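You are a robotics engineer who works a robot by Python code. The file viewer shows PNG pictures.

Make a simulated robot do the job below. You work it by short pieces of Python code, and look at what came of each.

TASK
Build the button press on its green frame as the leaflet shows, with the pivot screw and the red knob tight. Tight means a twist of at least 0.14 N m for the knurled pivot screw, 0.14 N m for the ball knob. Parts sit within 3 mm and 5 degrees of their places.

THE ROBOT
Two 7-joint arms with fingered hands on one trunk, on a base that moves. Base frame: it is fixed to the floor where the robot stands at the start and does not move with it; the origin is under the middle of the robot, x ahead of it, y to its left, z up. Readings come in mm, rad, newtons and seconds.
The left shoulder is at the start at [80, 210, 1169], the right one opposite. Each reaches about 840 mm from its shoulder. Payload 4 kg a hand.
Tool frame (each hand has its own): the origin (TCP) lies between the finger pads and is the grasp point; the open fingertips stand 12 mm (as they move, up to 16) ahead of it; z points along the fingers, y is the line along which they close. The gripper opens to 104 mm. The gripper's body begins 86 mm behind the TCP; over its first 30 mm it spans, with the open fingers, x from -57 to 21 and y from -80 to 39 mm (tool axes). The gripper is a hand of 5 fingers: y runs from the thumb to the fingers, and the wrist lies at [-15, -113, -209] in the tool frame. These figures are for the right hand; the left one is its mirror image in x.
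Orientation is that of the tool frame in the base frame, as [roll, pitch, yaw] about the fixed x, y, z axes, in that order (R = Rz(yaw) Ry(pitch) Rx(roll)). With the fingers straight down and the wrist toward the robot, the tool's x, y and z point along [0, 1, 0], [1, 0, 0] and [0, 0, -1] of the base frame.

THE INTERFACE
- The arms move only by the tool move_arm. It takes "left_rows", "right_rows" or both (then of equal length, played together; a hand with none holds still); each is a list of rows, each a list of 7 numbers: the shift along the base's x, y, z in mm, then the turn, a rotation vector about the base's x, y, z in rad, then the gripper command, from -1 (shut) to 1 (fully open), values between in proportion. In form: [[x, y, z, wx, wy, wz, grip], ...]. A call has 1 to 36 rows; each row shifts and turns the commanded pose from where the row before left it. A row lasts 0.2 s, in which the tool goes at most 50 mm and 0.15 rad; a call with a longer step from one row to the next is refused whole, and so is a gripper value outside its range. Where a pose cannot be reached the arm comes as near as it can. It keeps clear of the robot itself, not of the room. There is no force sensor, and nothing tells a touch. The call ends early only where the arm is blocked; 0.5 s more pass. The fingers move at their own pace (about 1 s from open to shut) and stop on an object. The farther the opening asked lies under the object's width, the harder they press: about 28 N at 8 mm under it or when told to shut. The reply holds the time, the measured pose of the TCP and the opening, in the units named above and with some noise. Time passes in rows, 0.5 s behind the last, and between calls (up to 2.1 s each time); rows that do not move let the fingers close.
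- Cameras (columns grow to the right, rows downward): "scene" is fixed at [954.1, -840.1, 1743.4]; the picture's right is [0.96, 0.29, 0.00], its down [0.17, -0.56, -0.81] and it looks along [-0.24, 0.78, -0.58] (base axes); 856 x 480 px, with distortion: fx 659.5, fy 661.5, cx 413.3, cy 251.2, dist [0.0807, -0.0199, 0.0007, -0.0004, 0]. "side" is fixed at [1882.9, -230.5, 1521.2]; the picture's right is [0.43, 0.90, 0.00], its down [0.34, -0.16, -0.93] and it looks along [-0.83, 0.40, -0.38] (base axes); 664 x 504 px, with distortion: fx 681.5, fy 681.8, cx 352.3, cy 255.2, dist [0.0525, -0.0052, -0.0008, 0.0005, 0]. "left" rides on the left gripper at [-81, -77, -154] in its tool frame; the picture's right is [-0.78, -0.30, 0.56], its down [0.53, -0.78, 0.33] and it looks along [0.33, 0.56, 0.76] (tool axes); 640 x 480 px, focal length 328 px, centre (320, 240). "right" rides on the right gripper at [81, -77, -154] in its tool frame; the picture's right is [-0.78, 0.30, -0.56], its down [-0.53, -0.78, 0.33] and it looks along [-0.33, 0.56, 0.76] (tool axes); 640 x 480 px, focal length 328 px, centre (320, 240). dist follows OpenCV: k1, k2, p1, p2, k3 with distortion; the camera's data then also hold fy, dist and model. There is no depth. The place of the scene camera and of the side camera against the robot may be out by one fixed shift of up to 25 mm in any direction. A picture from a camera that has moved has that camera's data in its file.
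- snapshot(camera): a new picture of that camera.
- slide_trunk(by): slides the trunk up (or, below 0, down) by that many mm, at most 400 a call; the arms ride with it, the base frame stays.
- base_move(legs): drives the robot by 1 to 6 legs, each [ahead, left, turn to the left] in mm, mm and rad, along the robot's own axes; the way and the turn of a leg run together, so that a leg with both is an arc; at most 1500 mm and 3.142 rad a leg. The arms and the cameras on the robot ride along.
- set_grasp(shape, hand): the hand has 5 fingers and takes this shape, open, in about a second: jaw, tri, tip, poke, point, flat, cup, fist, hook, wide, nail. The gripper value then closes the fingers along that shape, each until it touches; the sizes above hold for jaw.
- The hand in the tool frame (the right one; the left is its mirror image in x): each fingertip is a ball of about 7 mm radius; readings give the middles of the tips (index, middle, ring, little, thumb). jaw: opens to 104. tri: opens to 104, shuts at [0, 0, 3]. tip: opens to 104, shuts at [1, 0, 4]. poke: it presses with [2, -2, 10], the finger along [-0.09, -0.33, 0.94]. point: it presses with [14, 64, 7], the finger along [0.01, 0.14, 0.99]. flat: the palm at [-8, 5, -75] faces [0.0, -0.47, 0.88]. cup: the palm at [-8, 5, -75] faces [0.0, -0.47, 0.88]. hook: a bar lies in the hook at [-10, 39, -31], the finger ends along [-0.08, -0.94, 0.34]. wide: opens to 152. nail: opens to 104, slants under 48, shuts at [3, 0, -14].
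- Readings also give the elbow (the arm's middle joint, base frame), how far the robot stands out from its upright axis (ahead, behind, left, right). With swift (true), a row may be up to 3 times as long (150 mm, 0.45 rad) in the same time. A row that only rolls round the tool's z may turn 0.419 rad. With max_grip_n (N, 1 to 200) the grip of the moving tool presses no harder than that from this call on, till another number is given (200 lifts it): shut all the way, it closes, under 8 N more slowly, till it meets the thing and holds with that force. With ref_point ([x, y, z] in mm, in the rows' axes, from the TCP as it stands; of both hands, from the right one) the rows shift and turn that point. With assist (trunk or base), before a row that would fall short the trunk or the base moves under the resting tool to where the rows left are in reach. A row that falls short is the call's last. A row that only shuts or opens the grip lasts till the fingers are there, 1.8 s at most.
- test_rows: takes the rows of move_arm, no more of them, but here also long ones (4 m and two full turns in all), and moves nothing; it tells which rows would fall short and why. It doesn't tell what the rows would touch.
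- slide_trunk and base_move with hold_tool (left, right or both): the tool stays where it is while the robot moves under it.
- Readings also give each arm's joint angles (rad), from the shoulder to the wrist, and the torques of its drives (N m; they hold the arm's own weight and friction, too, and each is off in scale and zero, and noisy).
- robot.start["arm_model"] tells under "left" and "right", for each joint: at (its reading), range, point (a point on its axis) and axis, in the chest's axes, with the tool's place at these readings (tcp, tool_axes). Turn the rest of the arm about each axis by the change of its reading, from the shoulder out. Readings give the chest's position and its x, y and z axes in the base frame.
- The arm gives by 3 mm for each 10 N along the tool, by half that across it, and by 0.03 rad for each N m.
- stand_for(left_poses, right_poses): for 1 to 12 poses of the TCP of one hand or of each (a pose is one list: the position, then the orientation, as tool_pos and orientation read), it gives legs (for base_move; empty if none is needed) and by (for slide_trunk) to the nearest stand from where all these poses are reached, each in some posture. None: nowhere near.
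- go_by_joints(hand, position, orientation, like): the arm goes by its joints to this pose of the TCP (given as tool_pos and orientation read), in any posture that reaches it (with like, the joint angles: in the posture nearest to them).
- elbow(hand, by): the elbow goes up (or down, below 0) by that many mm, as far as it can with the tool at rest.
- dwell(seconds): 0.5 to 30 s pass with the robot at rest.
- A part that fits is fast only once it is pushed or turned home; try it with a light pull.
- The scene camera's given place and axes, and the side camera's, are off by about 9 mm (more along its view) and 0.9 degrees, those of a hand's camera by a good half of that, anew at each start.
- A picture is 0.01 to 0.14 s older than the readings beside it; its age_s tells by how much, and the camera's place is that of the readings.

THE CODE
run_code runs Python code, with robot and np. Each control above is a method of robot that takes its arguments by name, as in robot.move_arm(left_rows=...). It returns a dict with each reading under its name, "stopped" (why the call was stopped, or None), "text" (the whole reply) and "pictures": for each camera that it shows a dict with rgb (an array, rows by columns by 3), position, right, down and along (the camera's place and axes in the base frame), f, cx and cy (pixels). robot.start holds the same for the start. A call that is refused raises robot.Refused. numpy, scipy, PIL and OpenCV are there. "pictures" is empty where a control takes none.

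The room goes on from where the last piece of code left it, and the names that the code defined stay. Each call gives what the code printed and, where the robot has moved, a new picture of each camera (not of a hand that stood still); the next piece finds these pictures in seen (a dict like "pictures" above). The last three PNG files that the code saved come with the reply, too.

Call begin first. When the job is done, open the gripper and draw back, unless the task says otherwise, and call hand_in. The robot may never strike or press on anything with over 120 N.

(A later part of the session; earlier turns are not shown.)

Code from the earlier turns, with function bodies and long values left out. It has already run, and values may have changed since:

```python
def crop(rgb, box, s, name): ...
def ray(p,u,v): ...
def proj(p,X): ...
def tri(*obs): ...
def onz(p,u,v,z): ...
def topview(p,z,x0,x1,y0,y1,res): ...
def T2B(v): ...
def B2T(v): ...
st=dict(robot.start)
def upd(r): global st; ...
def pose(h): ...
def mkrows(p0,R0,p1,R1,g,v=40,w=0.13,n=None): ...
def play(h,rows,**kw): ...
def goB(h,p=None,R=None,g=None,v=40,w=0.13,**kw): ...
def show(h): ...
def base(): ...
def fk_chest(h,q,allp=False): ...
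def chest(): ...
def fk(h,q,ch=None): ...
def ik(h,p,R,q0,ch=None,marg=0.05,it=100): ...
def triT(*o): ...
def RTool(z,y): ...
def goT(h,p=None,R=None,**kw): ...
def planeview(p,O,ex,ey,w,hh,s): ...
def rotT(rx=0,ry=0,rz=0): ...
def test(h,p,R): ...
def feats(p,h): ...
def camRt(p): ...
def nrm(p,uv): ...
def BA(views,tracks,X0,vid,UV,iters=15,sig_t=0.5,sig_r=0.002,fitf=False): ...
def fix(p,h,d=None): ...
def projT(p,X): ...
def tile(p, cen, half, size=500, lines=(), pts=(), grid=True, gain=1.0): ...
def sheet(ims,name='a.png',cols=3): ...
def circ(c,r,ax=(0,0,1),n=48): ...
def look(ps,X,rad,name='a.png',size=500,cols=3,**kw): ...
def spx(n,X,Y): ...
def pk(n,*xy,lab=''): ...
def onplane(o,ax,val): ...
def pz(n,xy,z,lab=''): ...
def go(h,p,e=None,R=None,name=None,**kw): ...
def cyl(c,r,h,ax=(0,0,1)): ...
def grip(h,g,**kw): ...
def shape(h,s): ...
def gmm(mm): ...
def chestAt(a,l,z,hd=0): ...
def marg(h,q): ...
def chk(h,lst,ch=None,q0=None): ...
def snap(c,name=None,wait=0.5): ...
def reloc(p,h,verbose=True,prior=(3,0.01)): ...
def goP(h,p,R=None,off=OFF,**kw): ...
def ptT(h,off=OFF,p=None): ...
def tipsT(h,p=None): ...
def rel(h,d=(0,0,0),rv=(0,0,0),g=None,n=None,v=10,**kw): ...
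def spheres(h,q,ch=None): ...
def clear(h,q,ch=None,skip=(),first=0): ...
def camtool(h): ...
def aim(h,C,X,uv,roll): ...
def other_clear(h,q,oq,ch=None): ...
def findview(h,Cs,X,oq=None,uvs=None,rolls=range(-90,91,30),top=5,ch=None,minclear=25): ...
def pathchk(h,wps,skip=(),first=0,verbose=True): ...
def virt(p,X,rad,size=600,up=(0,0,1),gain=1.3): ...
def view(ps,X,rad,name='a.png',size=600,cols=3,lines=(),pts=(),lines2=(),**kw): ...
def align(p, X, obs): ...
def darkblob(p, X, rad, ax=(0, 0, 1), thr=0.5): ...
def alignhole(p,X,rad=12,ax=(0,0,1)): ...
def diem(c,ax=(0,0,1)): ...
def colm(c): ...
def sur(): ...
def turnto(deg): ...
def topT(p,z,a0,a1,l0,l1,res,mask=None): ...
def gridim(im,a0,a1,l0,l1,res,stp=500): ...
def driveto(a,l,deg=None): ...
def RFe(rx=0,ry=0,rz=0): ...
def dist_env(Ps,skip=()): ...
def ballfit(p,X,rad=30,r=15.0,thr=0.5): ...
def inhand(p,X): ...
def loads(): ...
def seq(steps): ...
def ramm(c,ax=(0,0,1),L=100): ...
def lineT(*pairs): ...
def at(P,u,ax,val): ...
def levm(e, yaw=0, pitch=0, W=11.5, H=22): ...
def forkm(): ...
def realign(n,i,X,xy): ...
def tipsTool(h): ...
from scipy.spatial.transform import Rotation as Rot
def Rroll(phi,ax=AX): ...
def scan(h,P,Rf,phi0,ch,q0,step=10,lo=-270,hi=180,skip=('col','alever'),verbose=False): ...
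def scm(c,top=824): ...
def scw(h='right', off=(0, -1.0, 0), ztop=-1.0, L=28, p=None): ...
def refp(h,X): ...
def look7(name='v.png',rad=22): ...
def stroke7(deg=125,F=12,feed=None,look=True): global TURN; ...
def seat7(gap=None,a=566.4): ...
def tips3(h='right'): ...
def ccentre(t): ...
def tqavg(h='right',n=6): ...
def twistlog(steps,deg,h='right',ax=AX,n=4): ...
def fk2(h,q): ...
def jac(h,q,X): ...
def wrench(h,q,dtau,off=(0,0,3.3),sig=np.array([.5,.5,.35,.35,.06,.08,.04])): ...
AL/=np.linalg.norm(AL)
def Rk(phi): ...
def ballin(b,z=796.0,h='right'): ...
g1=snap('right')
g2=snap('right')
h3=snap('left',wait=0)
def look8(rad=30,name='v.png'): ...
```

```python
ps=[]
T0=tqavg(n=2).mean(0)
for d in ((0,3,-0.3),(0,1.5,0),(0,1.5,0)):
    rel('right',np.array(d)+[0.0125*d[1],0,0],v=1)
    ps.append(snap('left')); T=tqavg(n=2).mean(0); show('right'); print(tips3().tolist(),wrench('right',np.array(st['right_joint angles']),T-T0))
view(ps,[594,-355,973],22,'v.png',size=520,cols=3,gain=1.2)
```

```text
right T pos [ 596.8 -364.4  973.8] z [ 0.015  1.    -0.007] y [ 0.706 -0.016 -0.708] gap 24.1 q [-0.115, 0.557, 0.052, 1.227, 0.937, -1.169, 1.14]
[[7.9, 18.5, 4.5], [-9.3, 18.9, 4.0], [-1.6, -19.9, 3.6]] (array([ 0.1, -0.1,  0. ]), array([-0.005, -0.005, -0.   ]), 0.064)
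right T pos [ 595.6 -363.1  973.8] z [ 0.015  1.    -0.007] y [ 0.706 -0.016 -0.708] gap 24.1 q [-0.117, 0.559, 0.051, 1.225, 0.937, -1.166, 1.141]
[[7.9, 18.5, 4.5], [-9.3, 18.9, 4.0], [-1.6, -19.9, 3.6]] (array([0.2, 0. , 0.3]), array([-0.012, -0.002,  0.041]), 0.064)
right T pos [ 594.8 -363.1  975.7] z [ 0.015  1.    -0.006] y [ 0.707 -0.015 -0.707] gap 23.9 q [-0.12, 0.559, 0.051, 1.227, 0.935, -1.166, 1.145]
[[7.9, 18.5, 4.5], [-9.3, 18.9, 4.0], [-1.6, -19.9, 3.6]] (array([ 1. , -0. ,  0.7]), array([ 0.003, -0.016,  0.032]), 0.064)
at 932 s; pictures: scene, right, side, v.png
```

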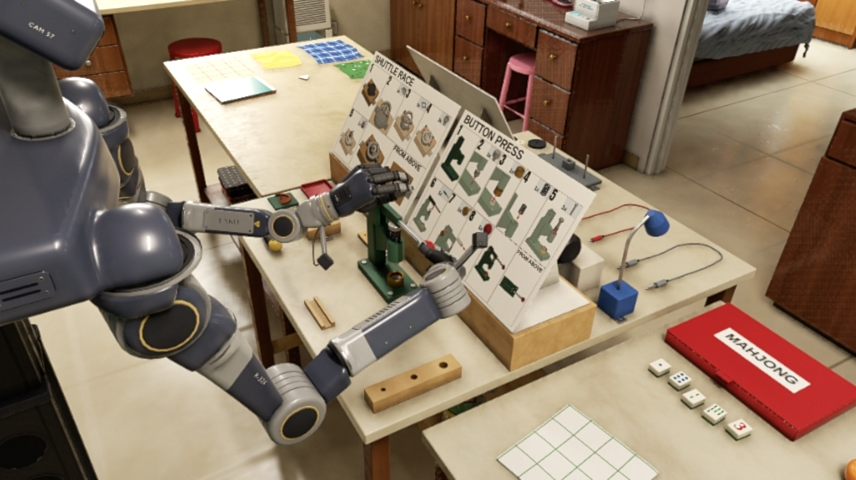

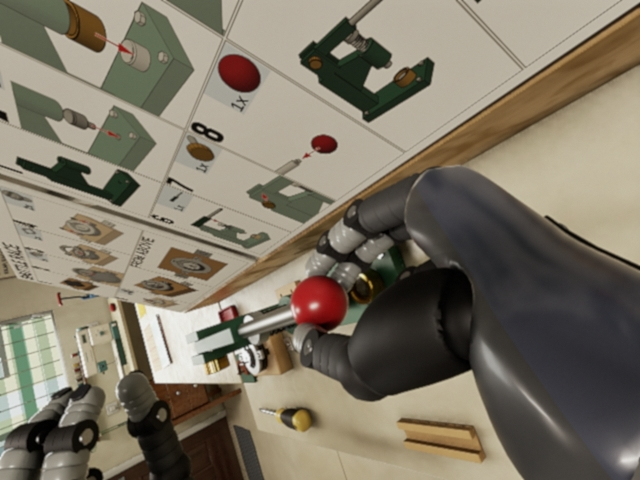

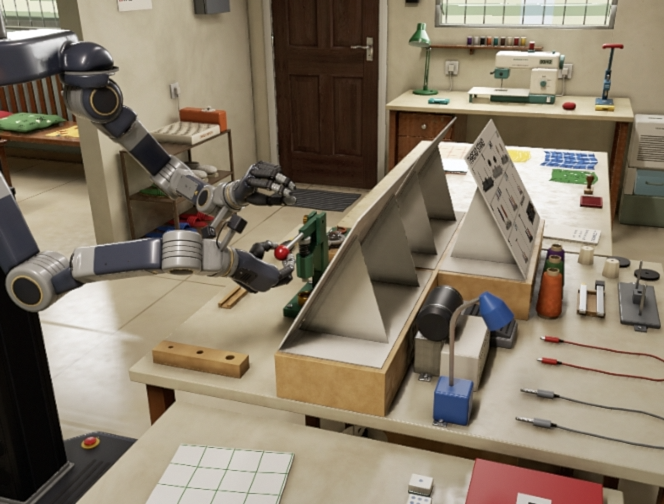

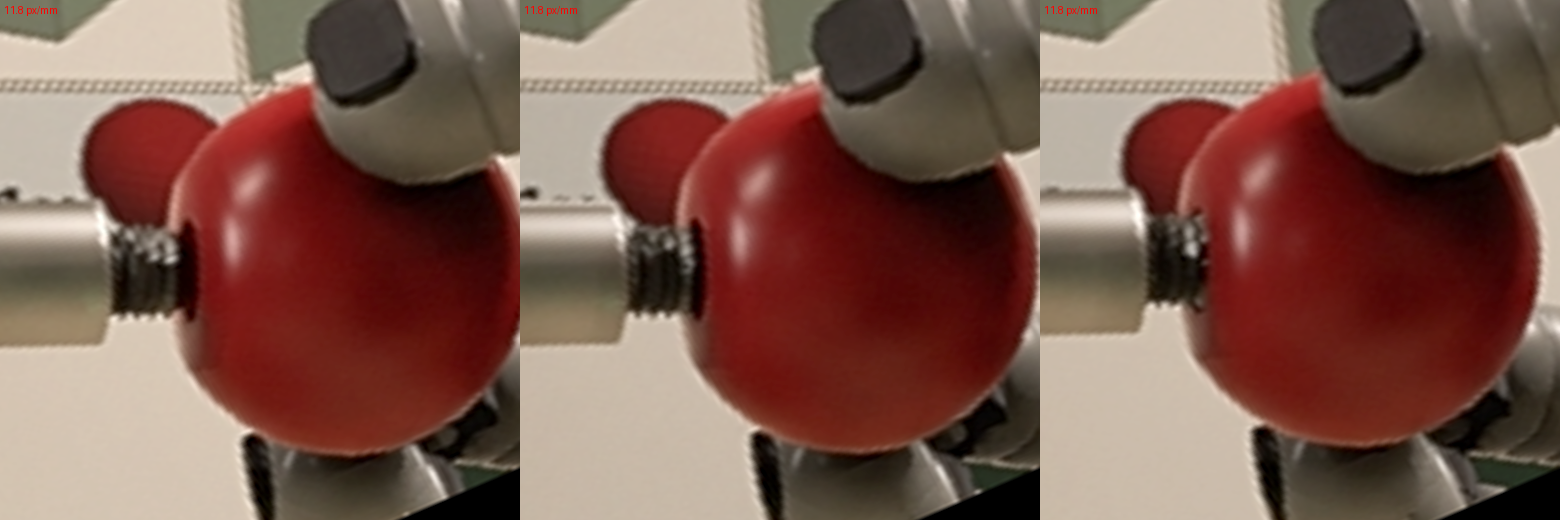

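```python
ps=[]
for d in ((0,1.0,-1.0),(0,1.2,0)):
    rel('right',np.array(d)+[0.0125*d[1],0,0],v=1)
    ps.append(snap('left')); T=tqavg(n=2).mean(0); show('right'); print(tips3().tolist(),wrench('right',np.array(st['right_joint angles']),T-T0))
view(ps,[594,-355,973],22,'v.png',size=520,cols=3,gain=1.2)
```

```text
right T pos [ 595.  -361.7  973.5] z [ 0.015  1.    -0.006] y [ 0.708 -0.015 -0.706] gap 23.9 q [-0.122, 0.557, 0.051, 1.227, 0.935, -1.162, 1.145]
[[7.9, 18.5, 4.5], [-9.3, 18.9, 4.0], [-1.6, -19.9, 3.6]] (array([0.5, 0.2, 2.8]), array([-0.012, -0.013,  0.012]), 0.064)
right T pos [ 595.  -361.6  973.6] z [ 0.016  1.    -0.006] y [ 0.707 -0.015 -0.707] gap 24.1 q [-0.124, 0.557, 0.051, 1.227, 0.935, -1.161, 1.147]
[[7.9, 18.5, 4.5], [-9.3, 18.9, 4.0], [-1.6, -19.9, 3.6]] (array([0.8, 0.5, 4.4]), array([-0.013, -0.022,  0.027]), 0.064)
at 936 s; pictures: scene, side, v.png
```

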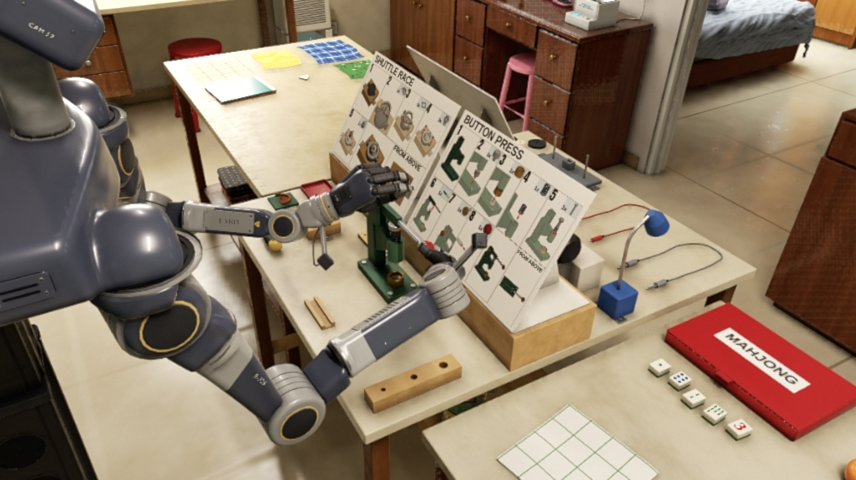

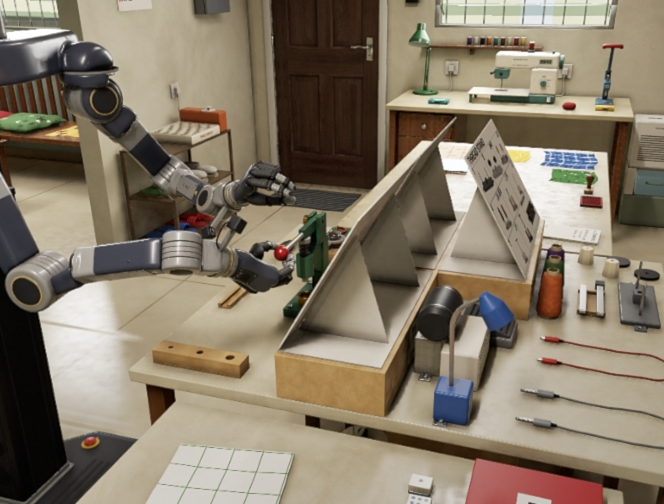

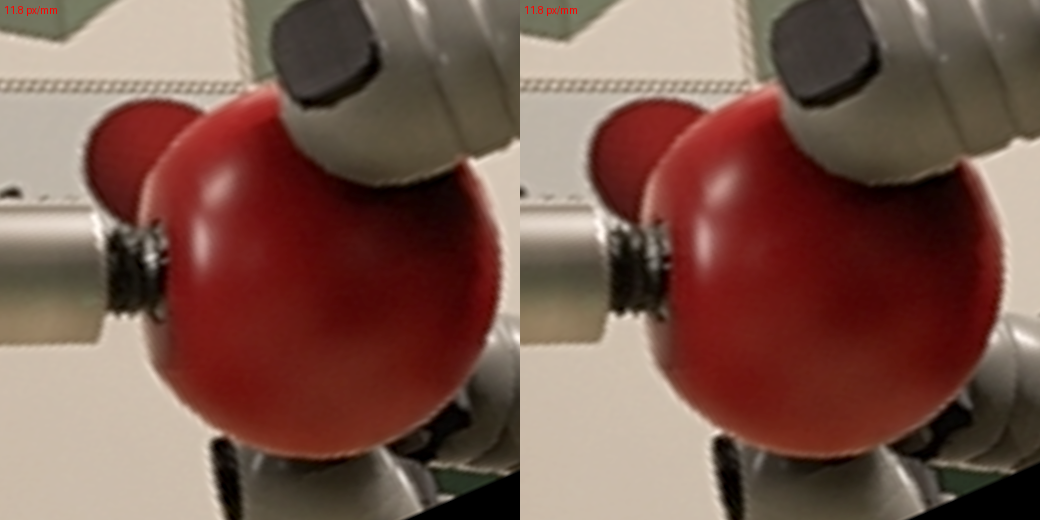

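```python
ps=[]
for d in (40,42):
    rel('right',AL*0.5,rv=-AL*np.radians(d),n=8)
    ps.append(snap('left')); show('right'); print(tips3().tolist(),st['right_joint torques'],clear('right',np.array(st['right_joint angles']),skip=('alever','ball')))
view(ps,[594,-355,973],25,'v.png',size=600,cols=3,gain=1.2)
```

```text
right T pos [ 594.  -361.3  974. ] z [0.015 1.    0.001] y [ 0.995 -0.015 -0.099] gap 23.7 q [-0.182, 0.435, 0.129, 1.15, 1.431, -0.848, 0.145]
[[8.7, 17.1, 4.1], [-9.4, 16.1, 3.6], [6.5, -18.8, 3.6]] [-0.45, 15.16, 0.12, 4.06, 0.43, 0.52, -0.65] (55.4, 'lbox')
right T pos [ 594.  -359.5  980.7] z [0.012 1.    0.005] y [ 0.796 -0.012  0.606] gap 20.5 q [-0.227, 0.599, 0.326, 0.686, 1.951, -1.199, -1.072]
[[7.5, 10.9, 1.7], [-7.1, 19.2, 4.2], [5.5, -12.8, 1.9]] [0.31, 11.25, -0.28, 2.15, -0.48, 0.57, -0.78] (45.2, 'block')
at 941 s; pictures: scene, right, side, v.png
```

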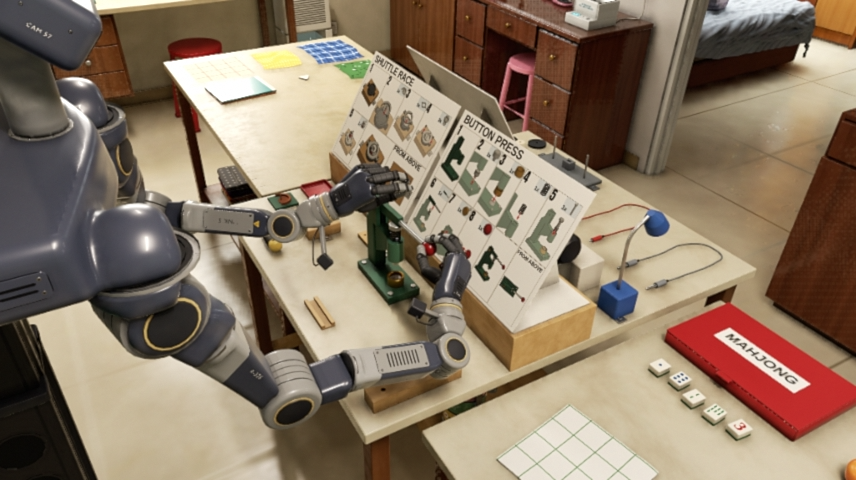

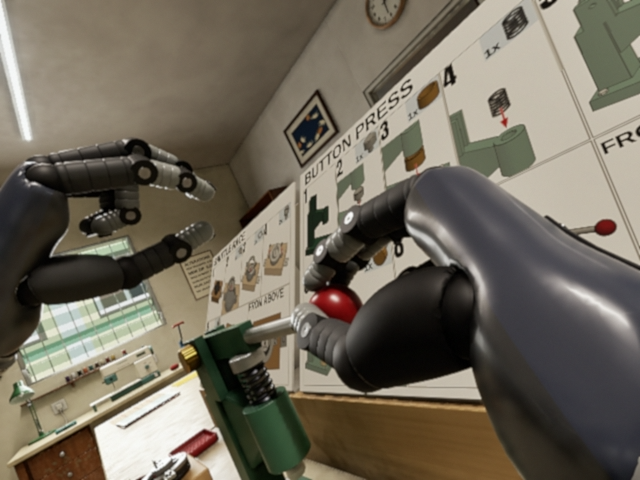

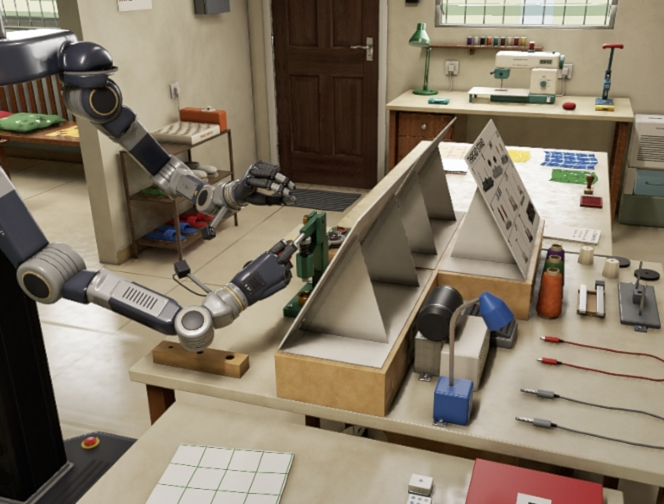

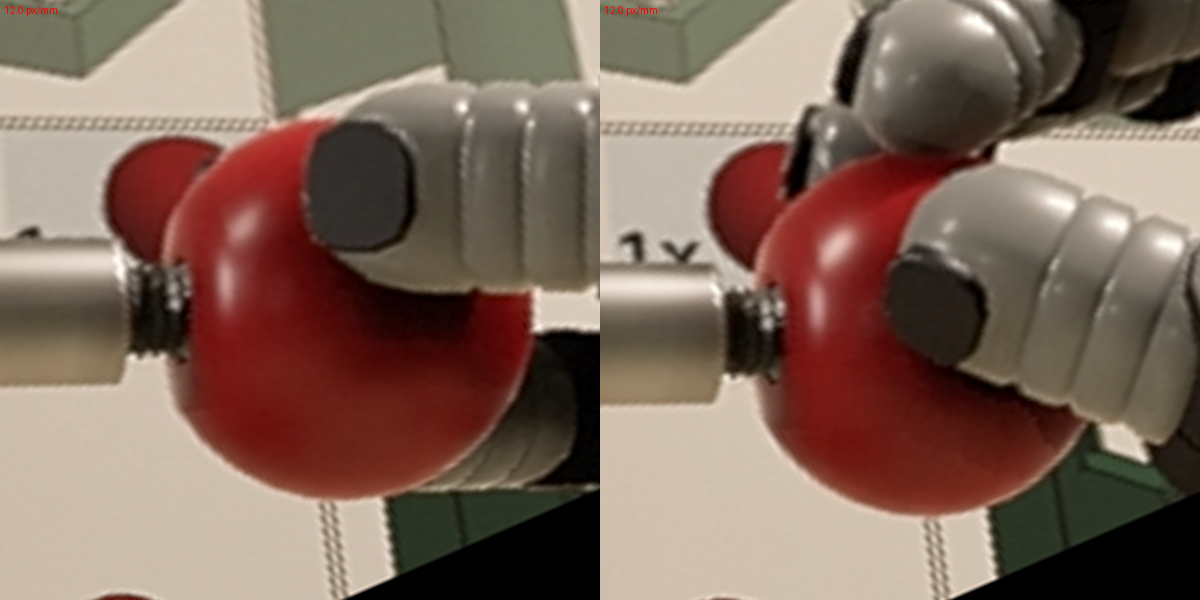

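```python
ps=[]
rel('right',(0,0,0),rv=AL*np.radians(14),n=3)
print(tips3().tolist(),st['right_joint torques']); show('right')
grip('right',-1,max_grip_n=7)
ps.append(snap('left')); show('right'); print(tips3().tolist(),ccentre(tips3()),st['right_joint torques'])
rel('right',AL*0.3,rv=AL*np.radians(35),n=7)
ps.append(snap('left')); show('right'); print(tips3().tolist(),ccentre(tips3()),st['right_joint torques'])
view(ps,[594,-355,973],25,'v.png',size=600,cols=3,gain=1.2)
```

```text
[[8.0, 8.7, 1.3], [-7.9, 19.6, 4.2], [1.8, -12.7, 1.3]] [0.37, 7.31, -0.3, 0.74, -1.04, 0.6, -0.84]
right T pos [ 594.3 -360.3  981.5] z [0.009 1.    0.01 ] y [ 0.918 -0.012  0.396] gap 21.3 q [-0.244, 0.511, 0.281, 0.887, 1.857, -1.019, -0.721]
right T pos [ 595.4 -359.7  981. ] z [0.011 1.    0.01 ] y [ 0.916 -0.014  0.4  ] gap 23.9 q [-0.243, 0.513, 0.283, 0.883, 1.859, -1.021, -0.726]
[[7.6, 13.3, 1.5], [-6.7, 21.1, 4.4], [1.1, -15.5, 2.0]] (array([-8.01020236,  1.68962901]), np.float64(19.454540148451038)) [0.15, 7.77, -0.78, 1.26, -0.95, 0.45, -0.72]
right T pos [ 596.6 -360.1  981. ] z [0.019 1.    0.004] y [ 0.98  -0.018 -0.199] gap 24.7 q [-0.175, 0.443, 0.112, 1.192, 1.316, -0.862, 0.347]
[[8.1, 14.1, 2.0], [-7.5, 19.8, 3.0], [2.5, -17.6, 1.7]] (array([-5.81523251,  0.2135742 ]), np.float64(19.658751671156324)) [-0.61, 6.73, -1.42, 1.25, -0.73, -0.79, -0.62]
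at 946 s; pictures: scene, right, side, v.png
```

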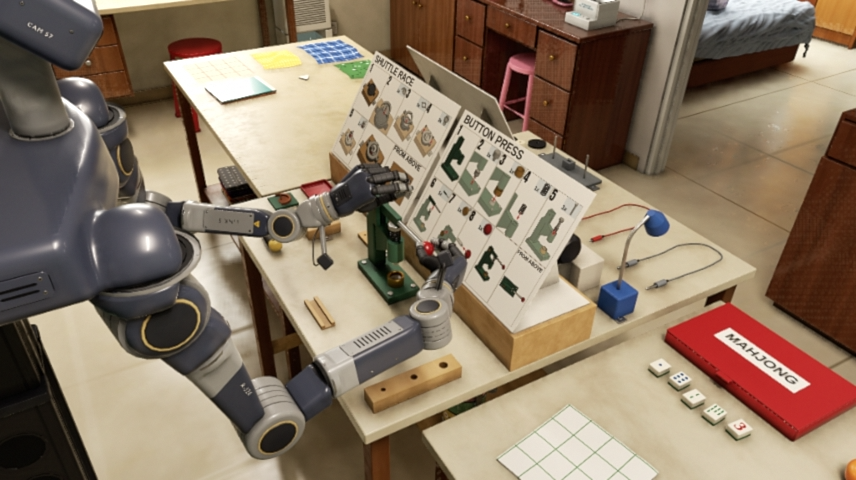

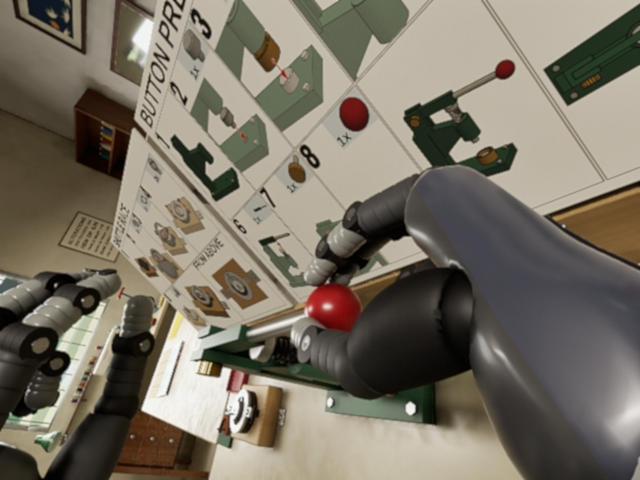

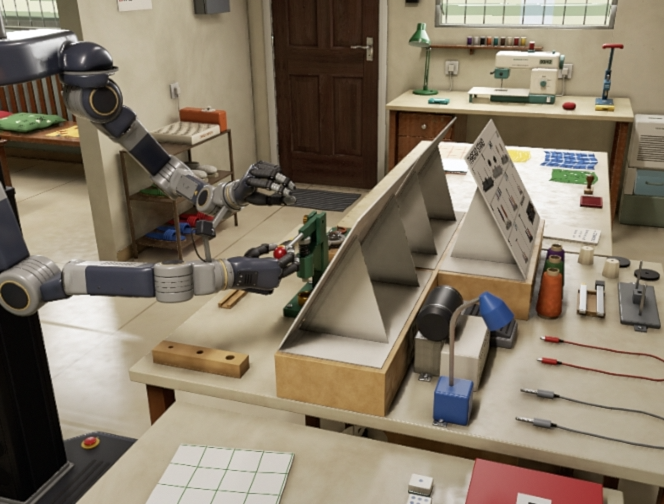

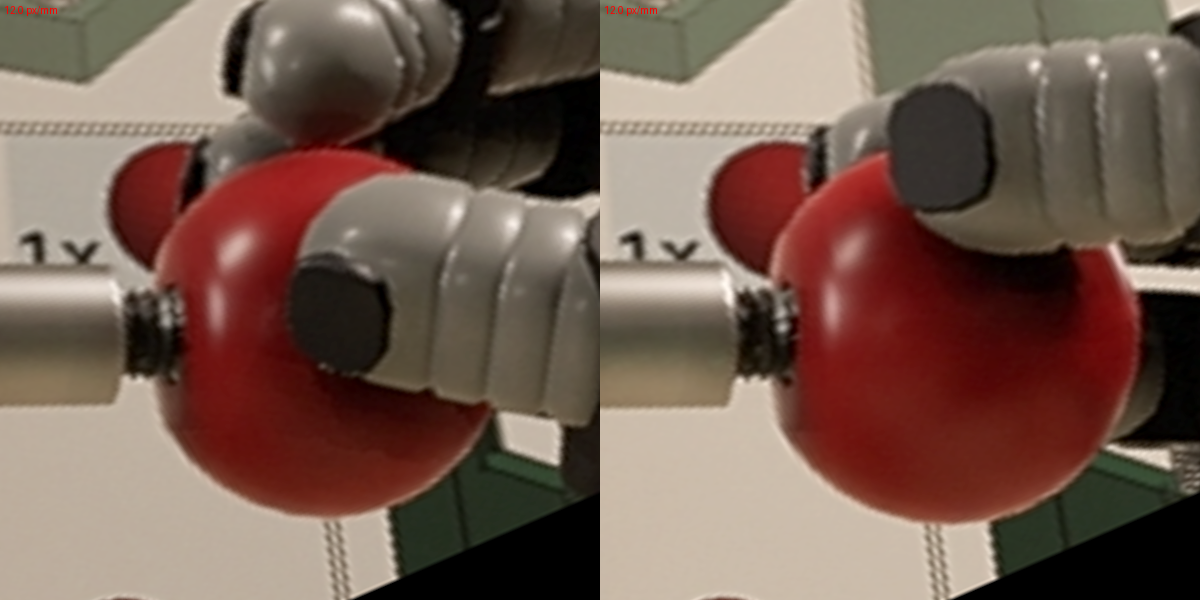

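```python
ps=[]
for dz in (4,3):
    rel('right',(0,0.2,dz),n=3)
    ps.append(snap('left')); show('right'); print(tips3().tolist(),ccentre(tips3()),st['right_joint torques'])
view(ps,[594,-355,973],25,'v.png',size=600,cols=3,gain=1.2)
```

```text
right T pos [ 596.7 -360.2  981.3] z [0.016 1.    0.   ] y [ 0.979 -0.016 -0.204] gap 24.2 q [-0.173, 0.447, 0.11, 1.196, 1.306, -0.866, 0.36]
[[8.1, 14.1, 2.0], [-6.8, 19.0, 3.1], [0.7, -17.1, 1.3]] (array([-4.58508201,  0.63107714]), np.float64(18.501977963846894)) [-0.53, 10.46, -0.66, 2.67, -0.11, -0.24, -0.48]
right T pos [ 596.5 -360.3  983.1] z [ 0.017  1.    -0.002] y [ 0.978 -0.017 -0.206] gap 23.3 q [-0.171, 0.445, 0.108, 1.204, 1.295, -0.869, 0.372]
[[8.1, 14.1, 2.0], [-7.8, 18.7, 2.6], [0.4, -18.2, 3.0]] (array([-4.57882748,  0.054705  ]), np.float64(18.921495128049152)) [-0.28, 12.81, -0.37, 3.71, 0.31, -0.03, -0.32]
at 948 s; pictures: scene, side, v.png
```

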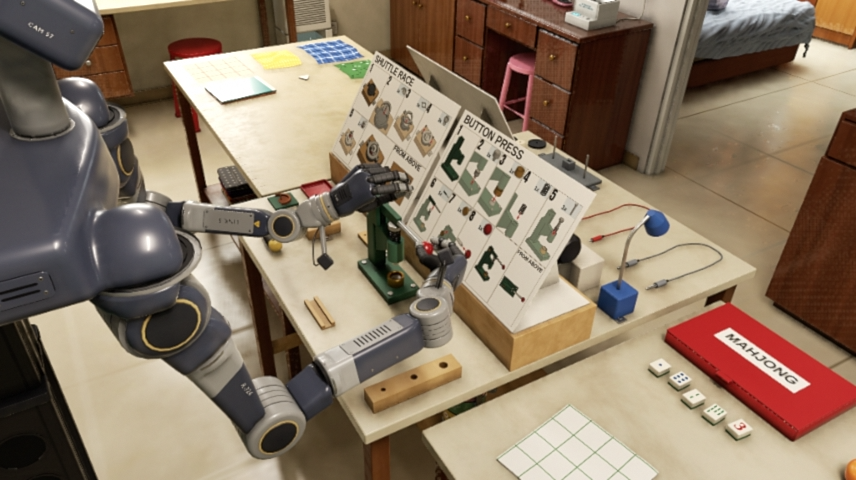

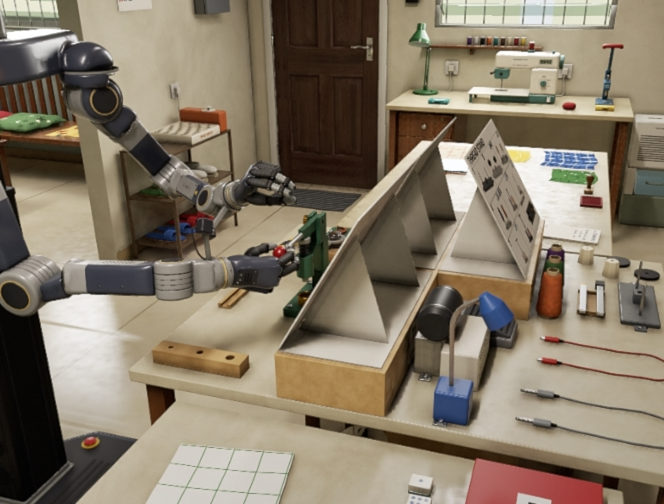

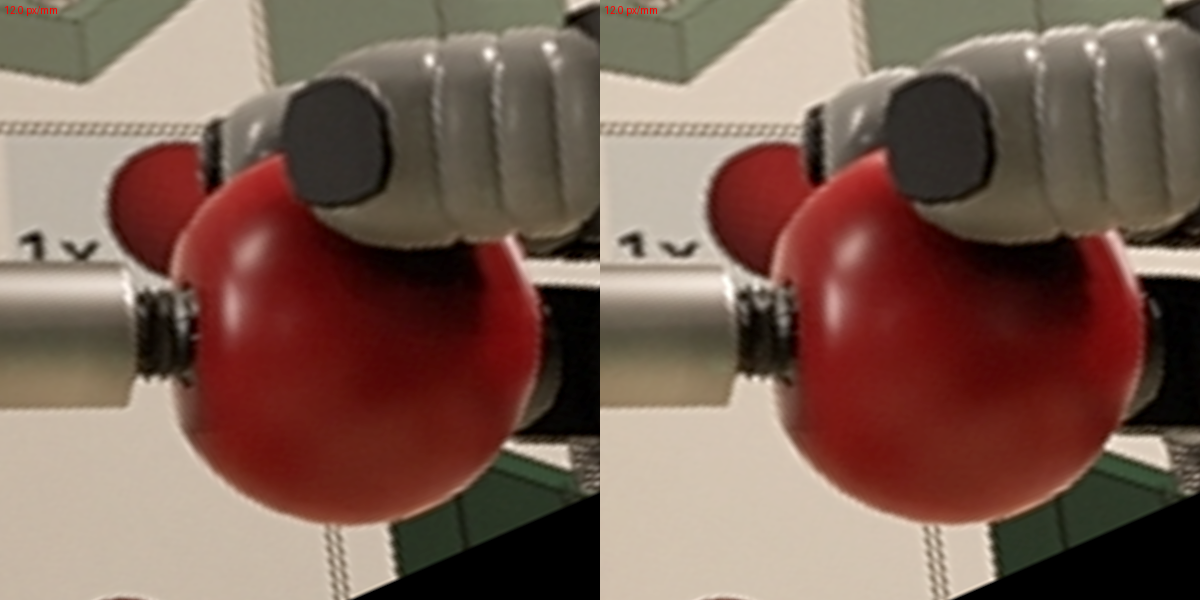

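```python
ps=[]
def refd(d): return [float(x) for x in T2B(np.array(d,float))]
d0=np.array([-1,0,-9.])
for k in range(2):
    rel('right',AL*0.3,rv=AL*np.radians(35),n=7,ref_point=refd(d0))
    d0=Rot.from_rotvec(AL*np.radians(35)).apply(d0)
    ps.append(snap('left')); show('right'); print(tips3().tolist(),ccentre(tips3()),st['right_joint torques'])
Tp=tqavg(n=3).mean(0)
for k in range(2):
    rel('right',-AL*2.0,n=2)
    T=tqavg(n=3).mean(0); show('right'); print(tips3().tolist(),wrench('right',np.array(st['right_joint angles']),T-Tp))
    ps.append(snap('left'))
view(ps,[594,-355,973],25,'v.png',size=600,cols=2,gain=1.2)
```

```text
right T pos [ 600.6 -360.6  978.3] z [ 0.013  1.    -0.002] y [ 0.679 -0.01  -0.734] gap 23.8 q [-0.103, 0.592, 0.019, 1.197, 0.941, -1.178, 1.189]
[[9.0, 16.2, 3.2], [-9.5, 18.2, 4.1], [0.6, -20.2, 3.6]] (array([-2.15223124, -0.39563895]), np.float64(19.994686633484786)) [-0.13, 15.35, 0.95, 4.05, 0.66, 0.45, -0.2]
right T pos [ 603.9 -360.7  973.1] z [ 0.01   1.    -0.005] y [ 0.137 -0.006 -0.991] gap 15.6 q [-0.089, 0.831, 0.021, 0.927, 0.89, -1.532, 1.655]
[[7.7, 12.7, 3.4], [-9.2, 15.3, 3.8], [-0.4, -13.9, 1.8]] (array([-2.69872928,  1.33325967]), np.float64(15.405724794343778)) [-0.19, 19.93, 1.16, 3.91, 1.07, 0.07, -0.16]
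right T pos [ 604.2 -362.   972.7] z [ 0.008  1.    -0.005] y [ 0.138 -0.006 -0.99 ] gap 9.2 q [-0.086, 0.834, 0.023, 0.918, 0.89, -1.534, 1.649]
[[8.1, 9.3, 2.6], [-7.5, 11.2, 3.3], [0.6, -8.3, 2.1]] (array([ 0.5,  0.5, -0.7]), array([ 0.007,  0.002, -0.011]), 0.063)
right T pos [ 604.6 -362.2  973. ] z [ 0.013  1.    -0.005] y [ 0.137 -0.007 -0.99 ] gap 5.6 q [-0.082, 0.831, 0.023, 0.923, 0.89, -1.538, 1.648]
[[8.9, 6.2, 2.7], [-9.0, 8.7, 5.6], [1.3, -3.7, 1.1]] (array([-0.9, -0.4, -2.1]), array([ 0.015,  0.004, -0.008]), 0.063)
at 961 s; pictures: scene, right, side, v.png
```

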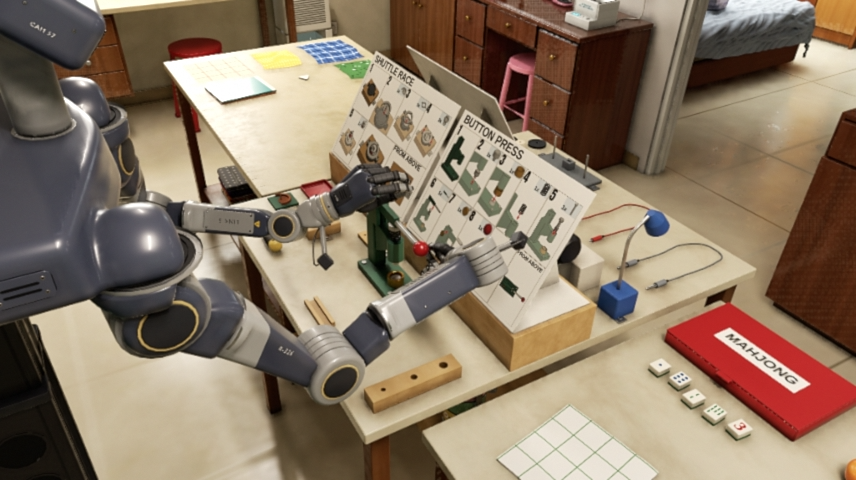

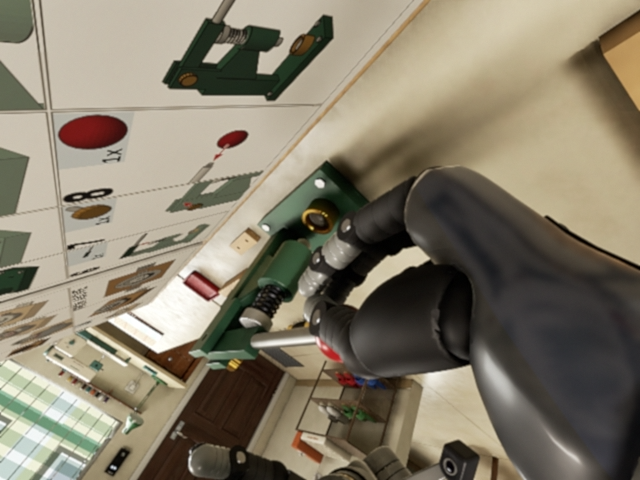

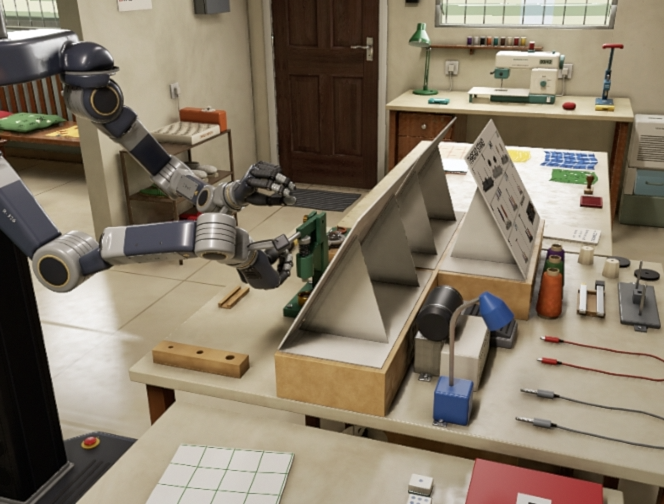

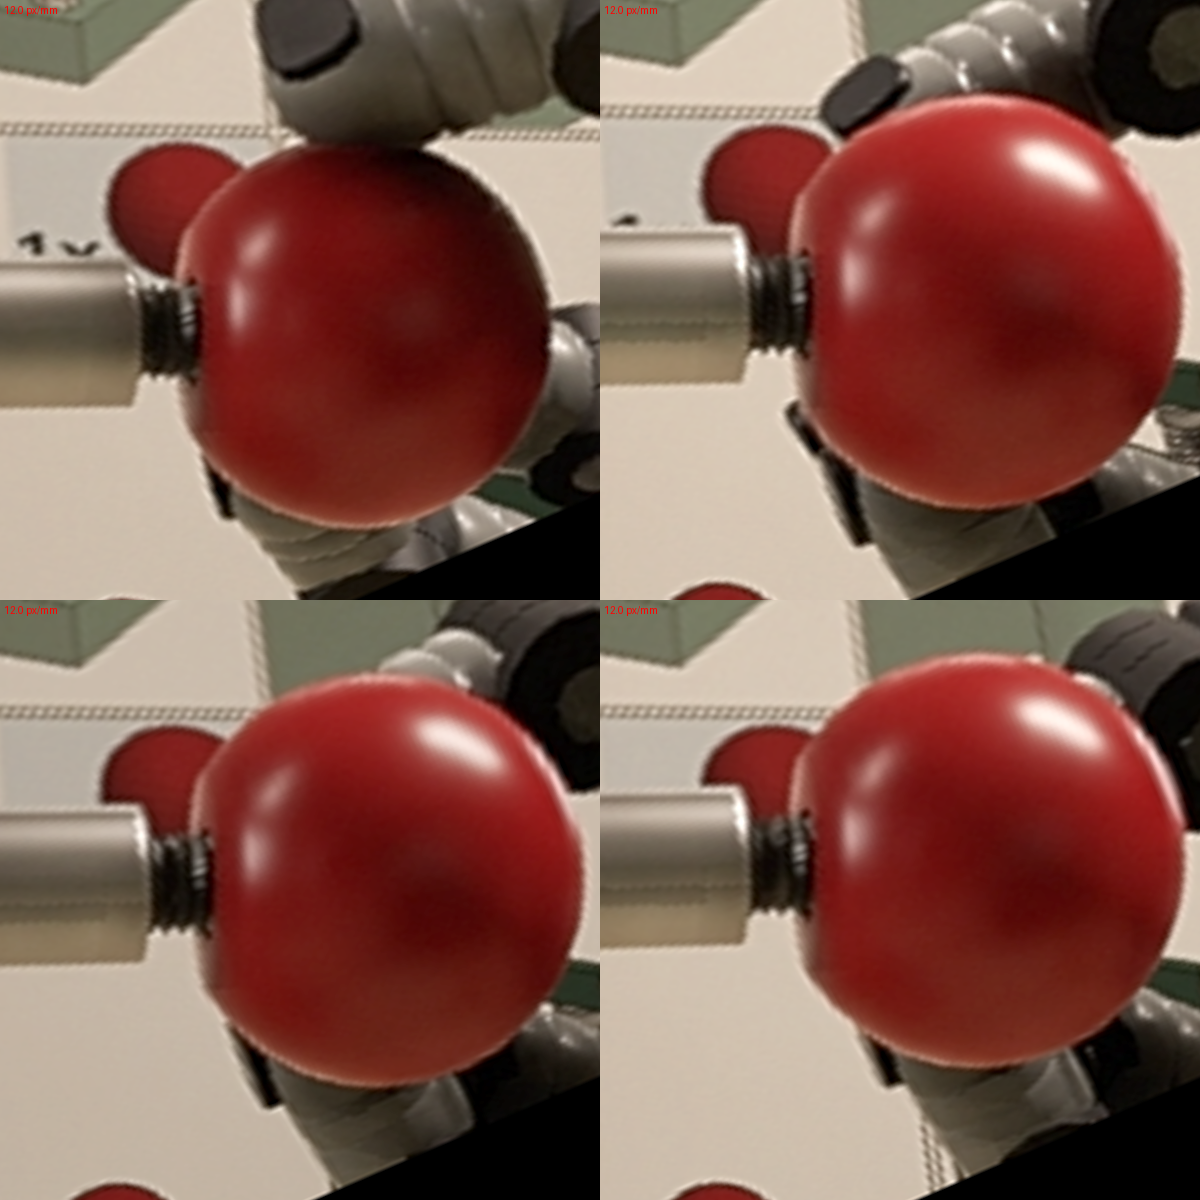

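```python
rel('right',(3,-1,0),n=2)
grip('right',gmm(25)); grip('right',gmm(46))
rel('right',(-6,-32,0),v=6)
goT('right',[594,-396,973],Rk(135),v=8,w=0.1); show('right')
pl=snap('left'); pr=snap('right',wait=0)
view([pl,pr],[590,-345,973],45,'v.png',size=720,cols=2,gain=1.2)
view([pr],[592,-240,973],60,'v2.png',size=720,cols=2,gain=1.4)
```

```text
right T pos [ 596.1 -396.5  974.3] z [0.012 1.    0.002] y [ 0.709 -0.007 -0.705] gap 45.4 q [-0.049, 0.552, 0.065, 1.227, 0.977, -1.232, 1.087]
at 968 s; pictures: scene, right, side, v.png, v2.png
```

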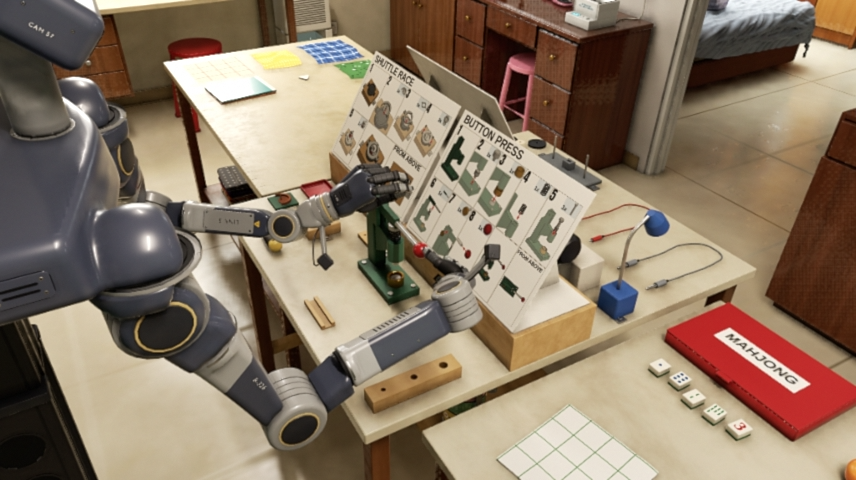

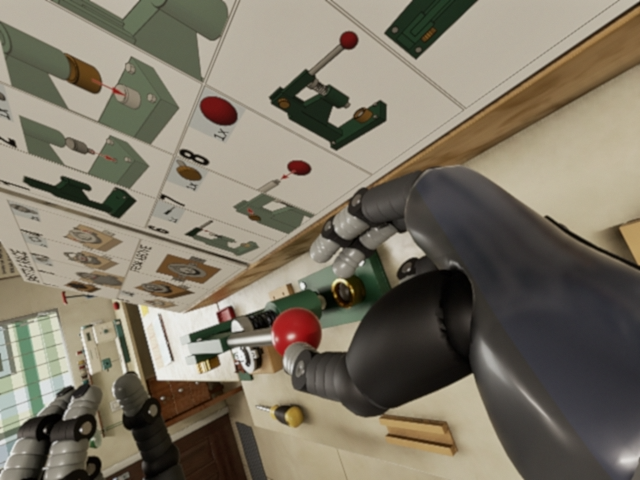

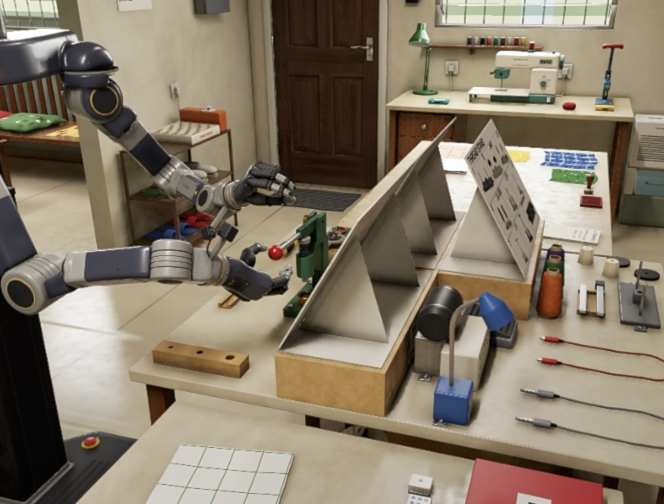

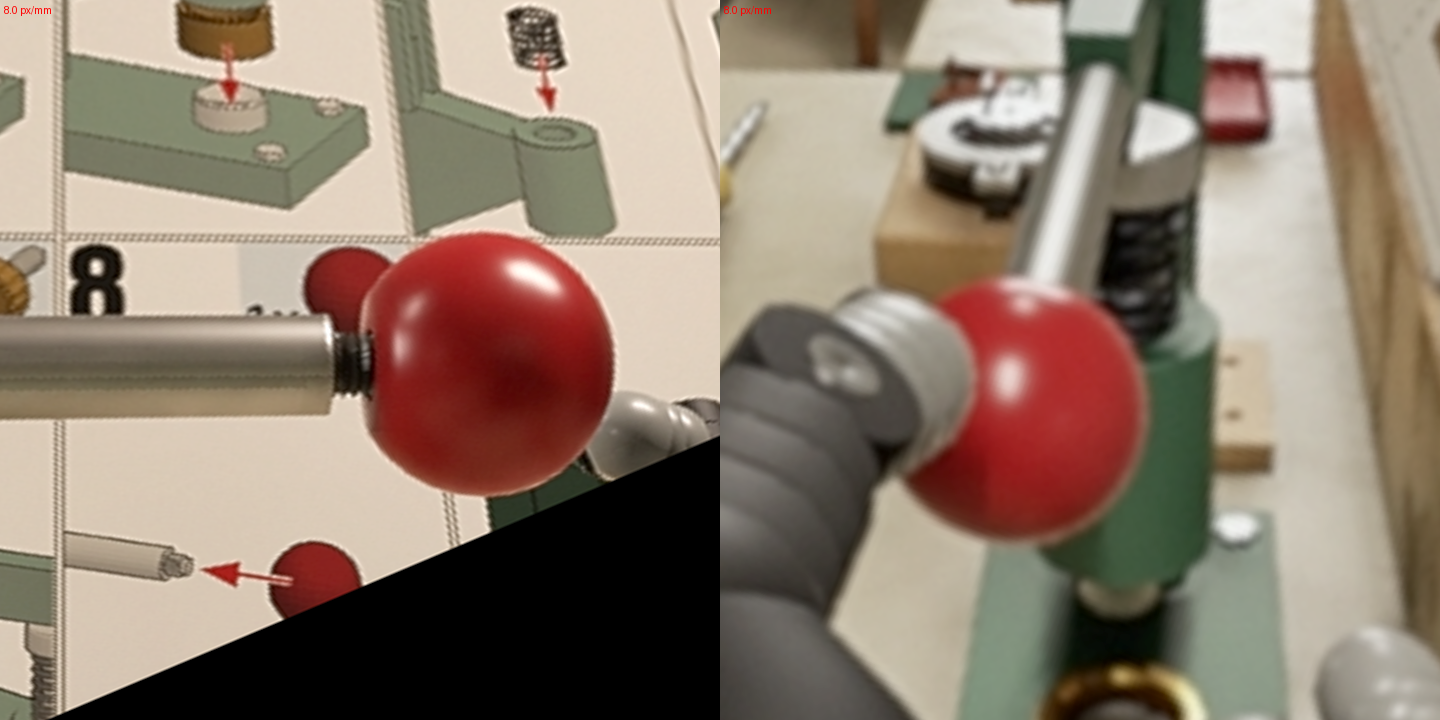

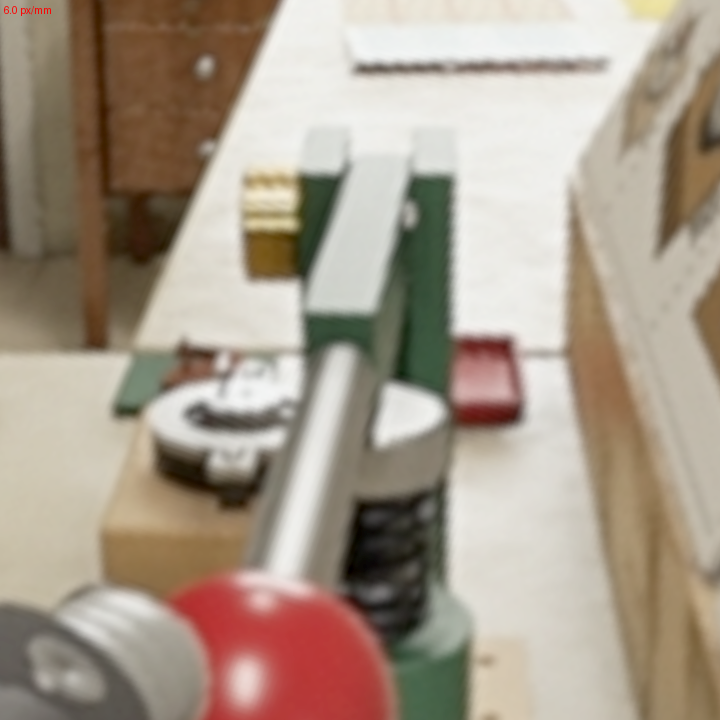

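```python
def ballT(b,X,z=973.5):
    f=ballfit(b,np.array(X,float)); pp,u,v=f[0]
    d=pp['along']+pp['right']*(u-pp['cx'])/pp['f']+pp['down']*(v-pp['cy'])/pp['f']
    Y=pp['position']+d*(z-pp['position'][2])/d[2]
    return B2T(Y).round(1), f[1]
print(ballT(pr,[582,-357,973.5]))
goT('right',[581,-385,973.5],Rk(135),v=5); show('right')
pl=snap('left'); pr=snap('right',wait=0)
print(ballT(pr,[582,-357,973.5]))
view([pl,pr],[582,-360,973],40,'v.png',size=720,cols=2,gain=1.2)
```

```text
(array([ 582.7, -357.8,  973.5]), array([ 582.9, -360.4,  974.9]))
right T pos [ 580.5 -384.8  973.6] z [ 0.014  1.    -0.001] y [ 0.712 -0.011 -0.702] gap 45.4 q [-0.073, 0.501, 0.058, 1.3, 0.962, -1.216, 1.122]
(array([ 582.6, -358.3,  973.5]), array([ 582.6, -361.6,  975.5]))
at 970 s; pictures: scene, right, side, v.png
```

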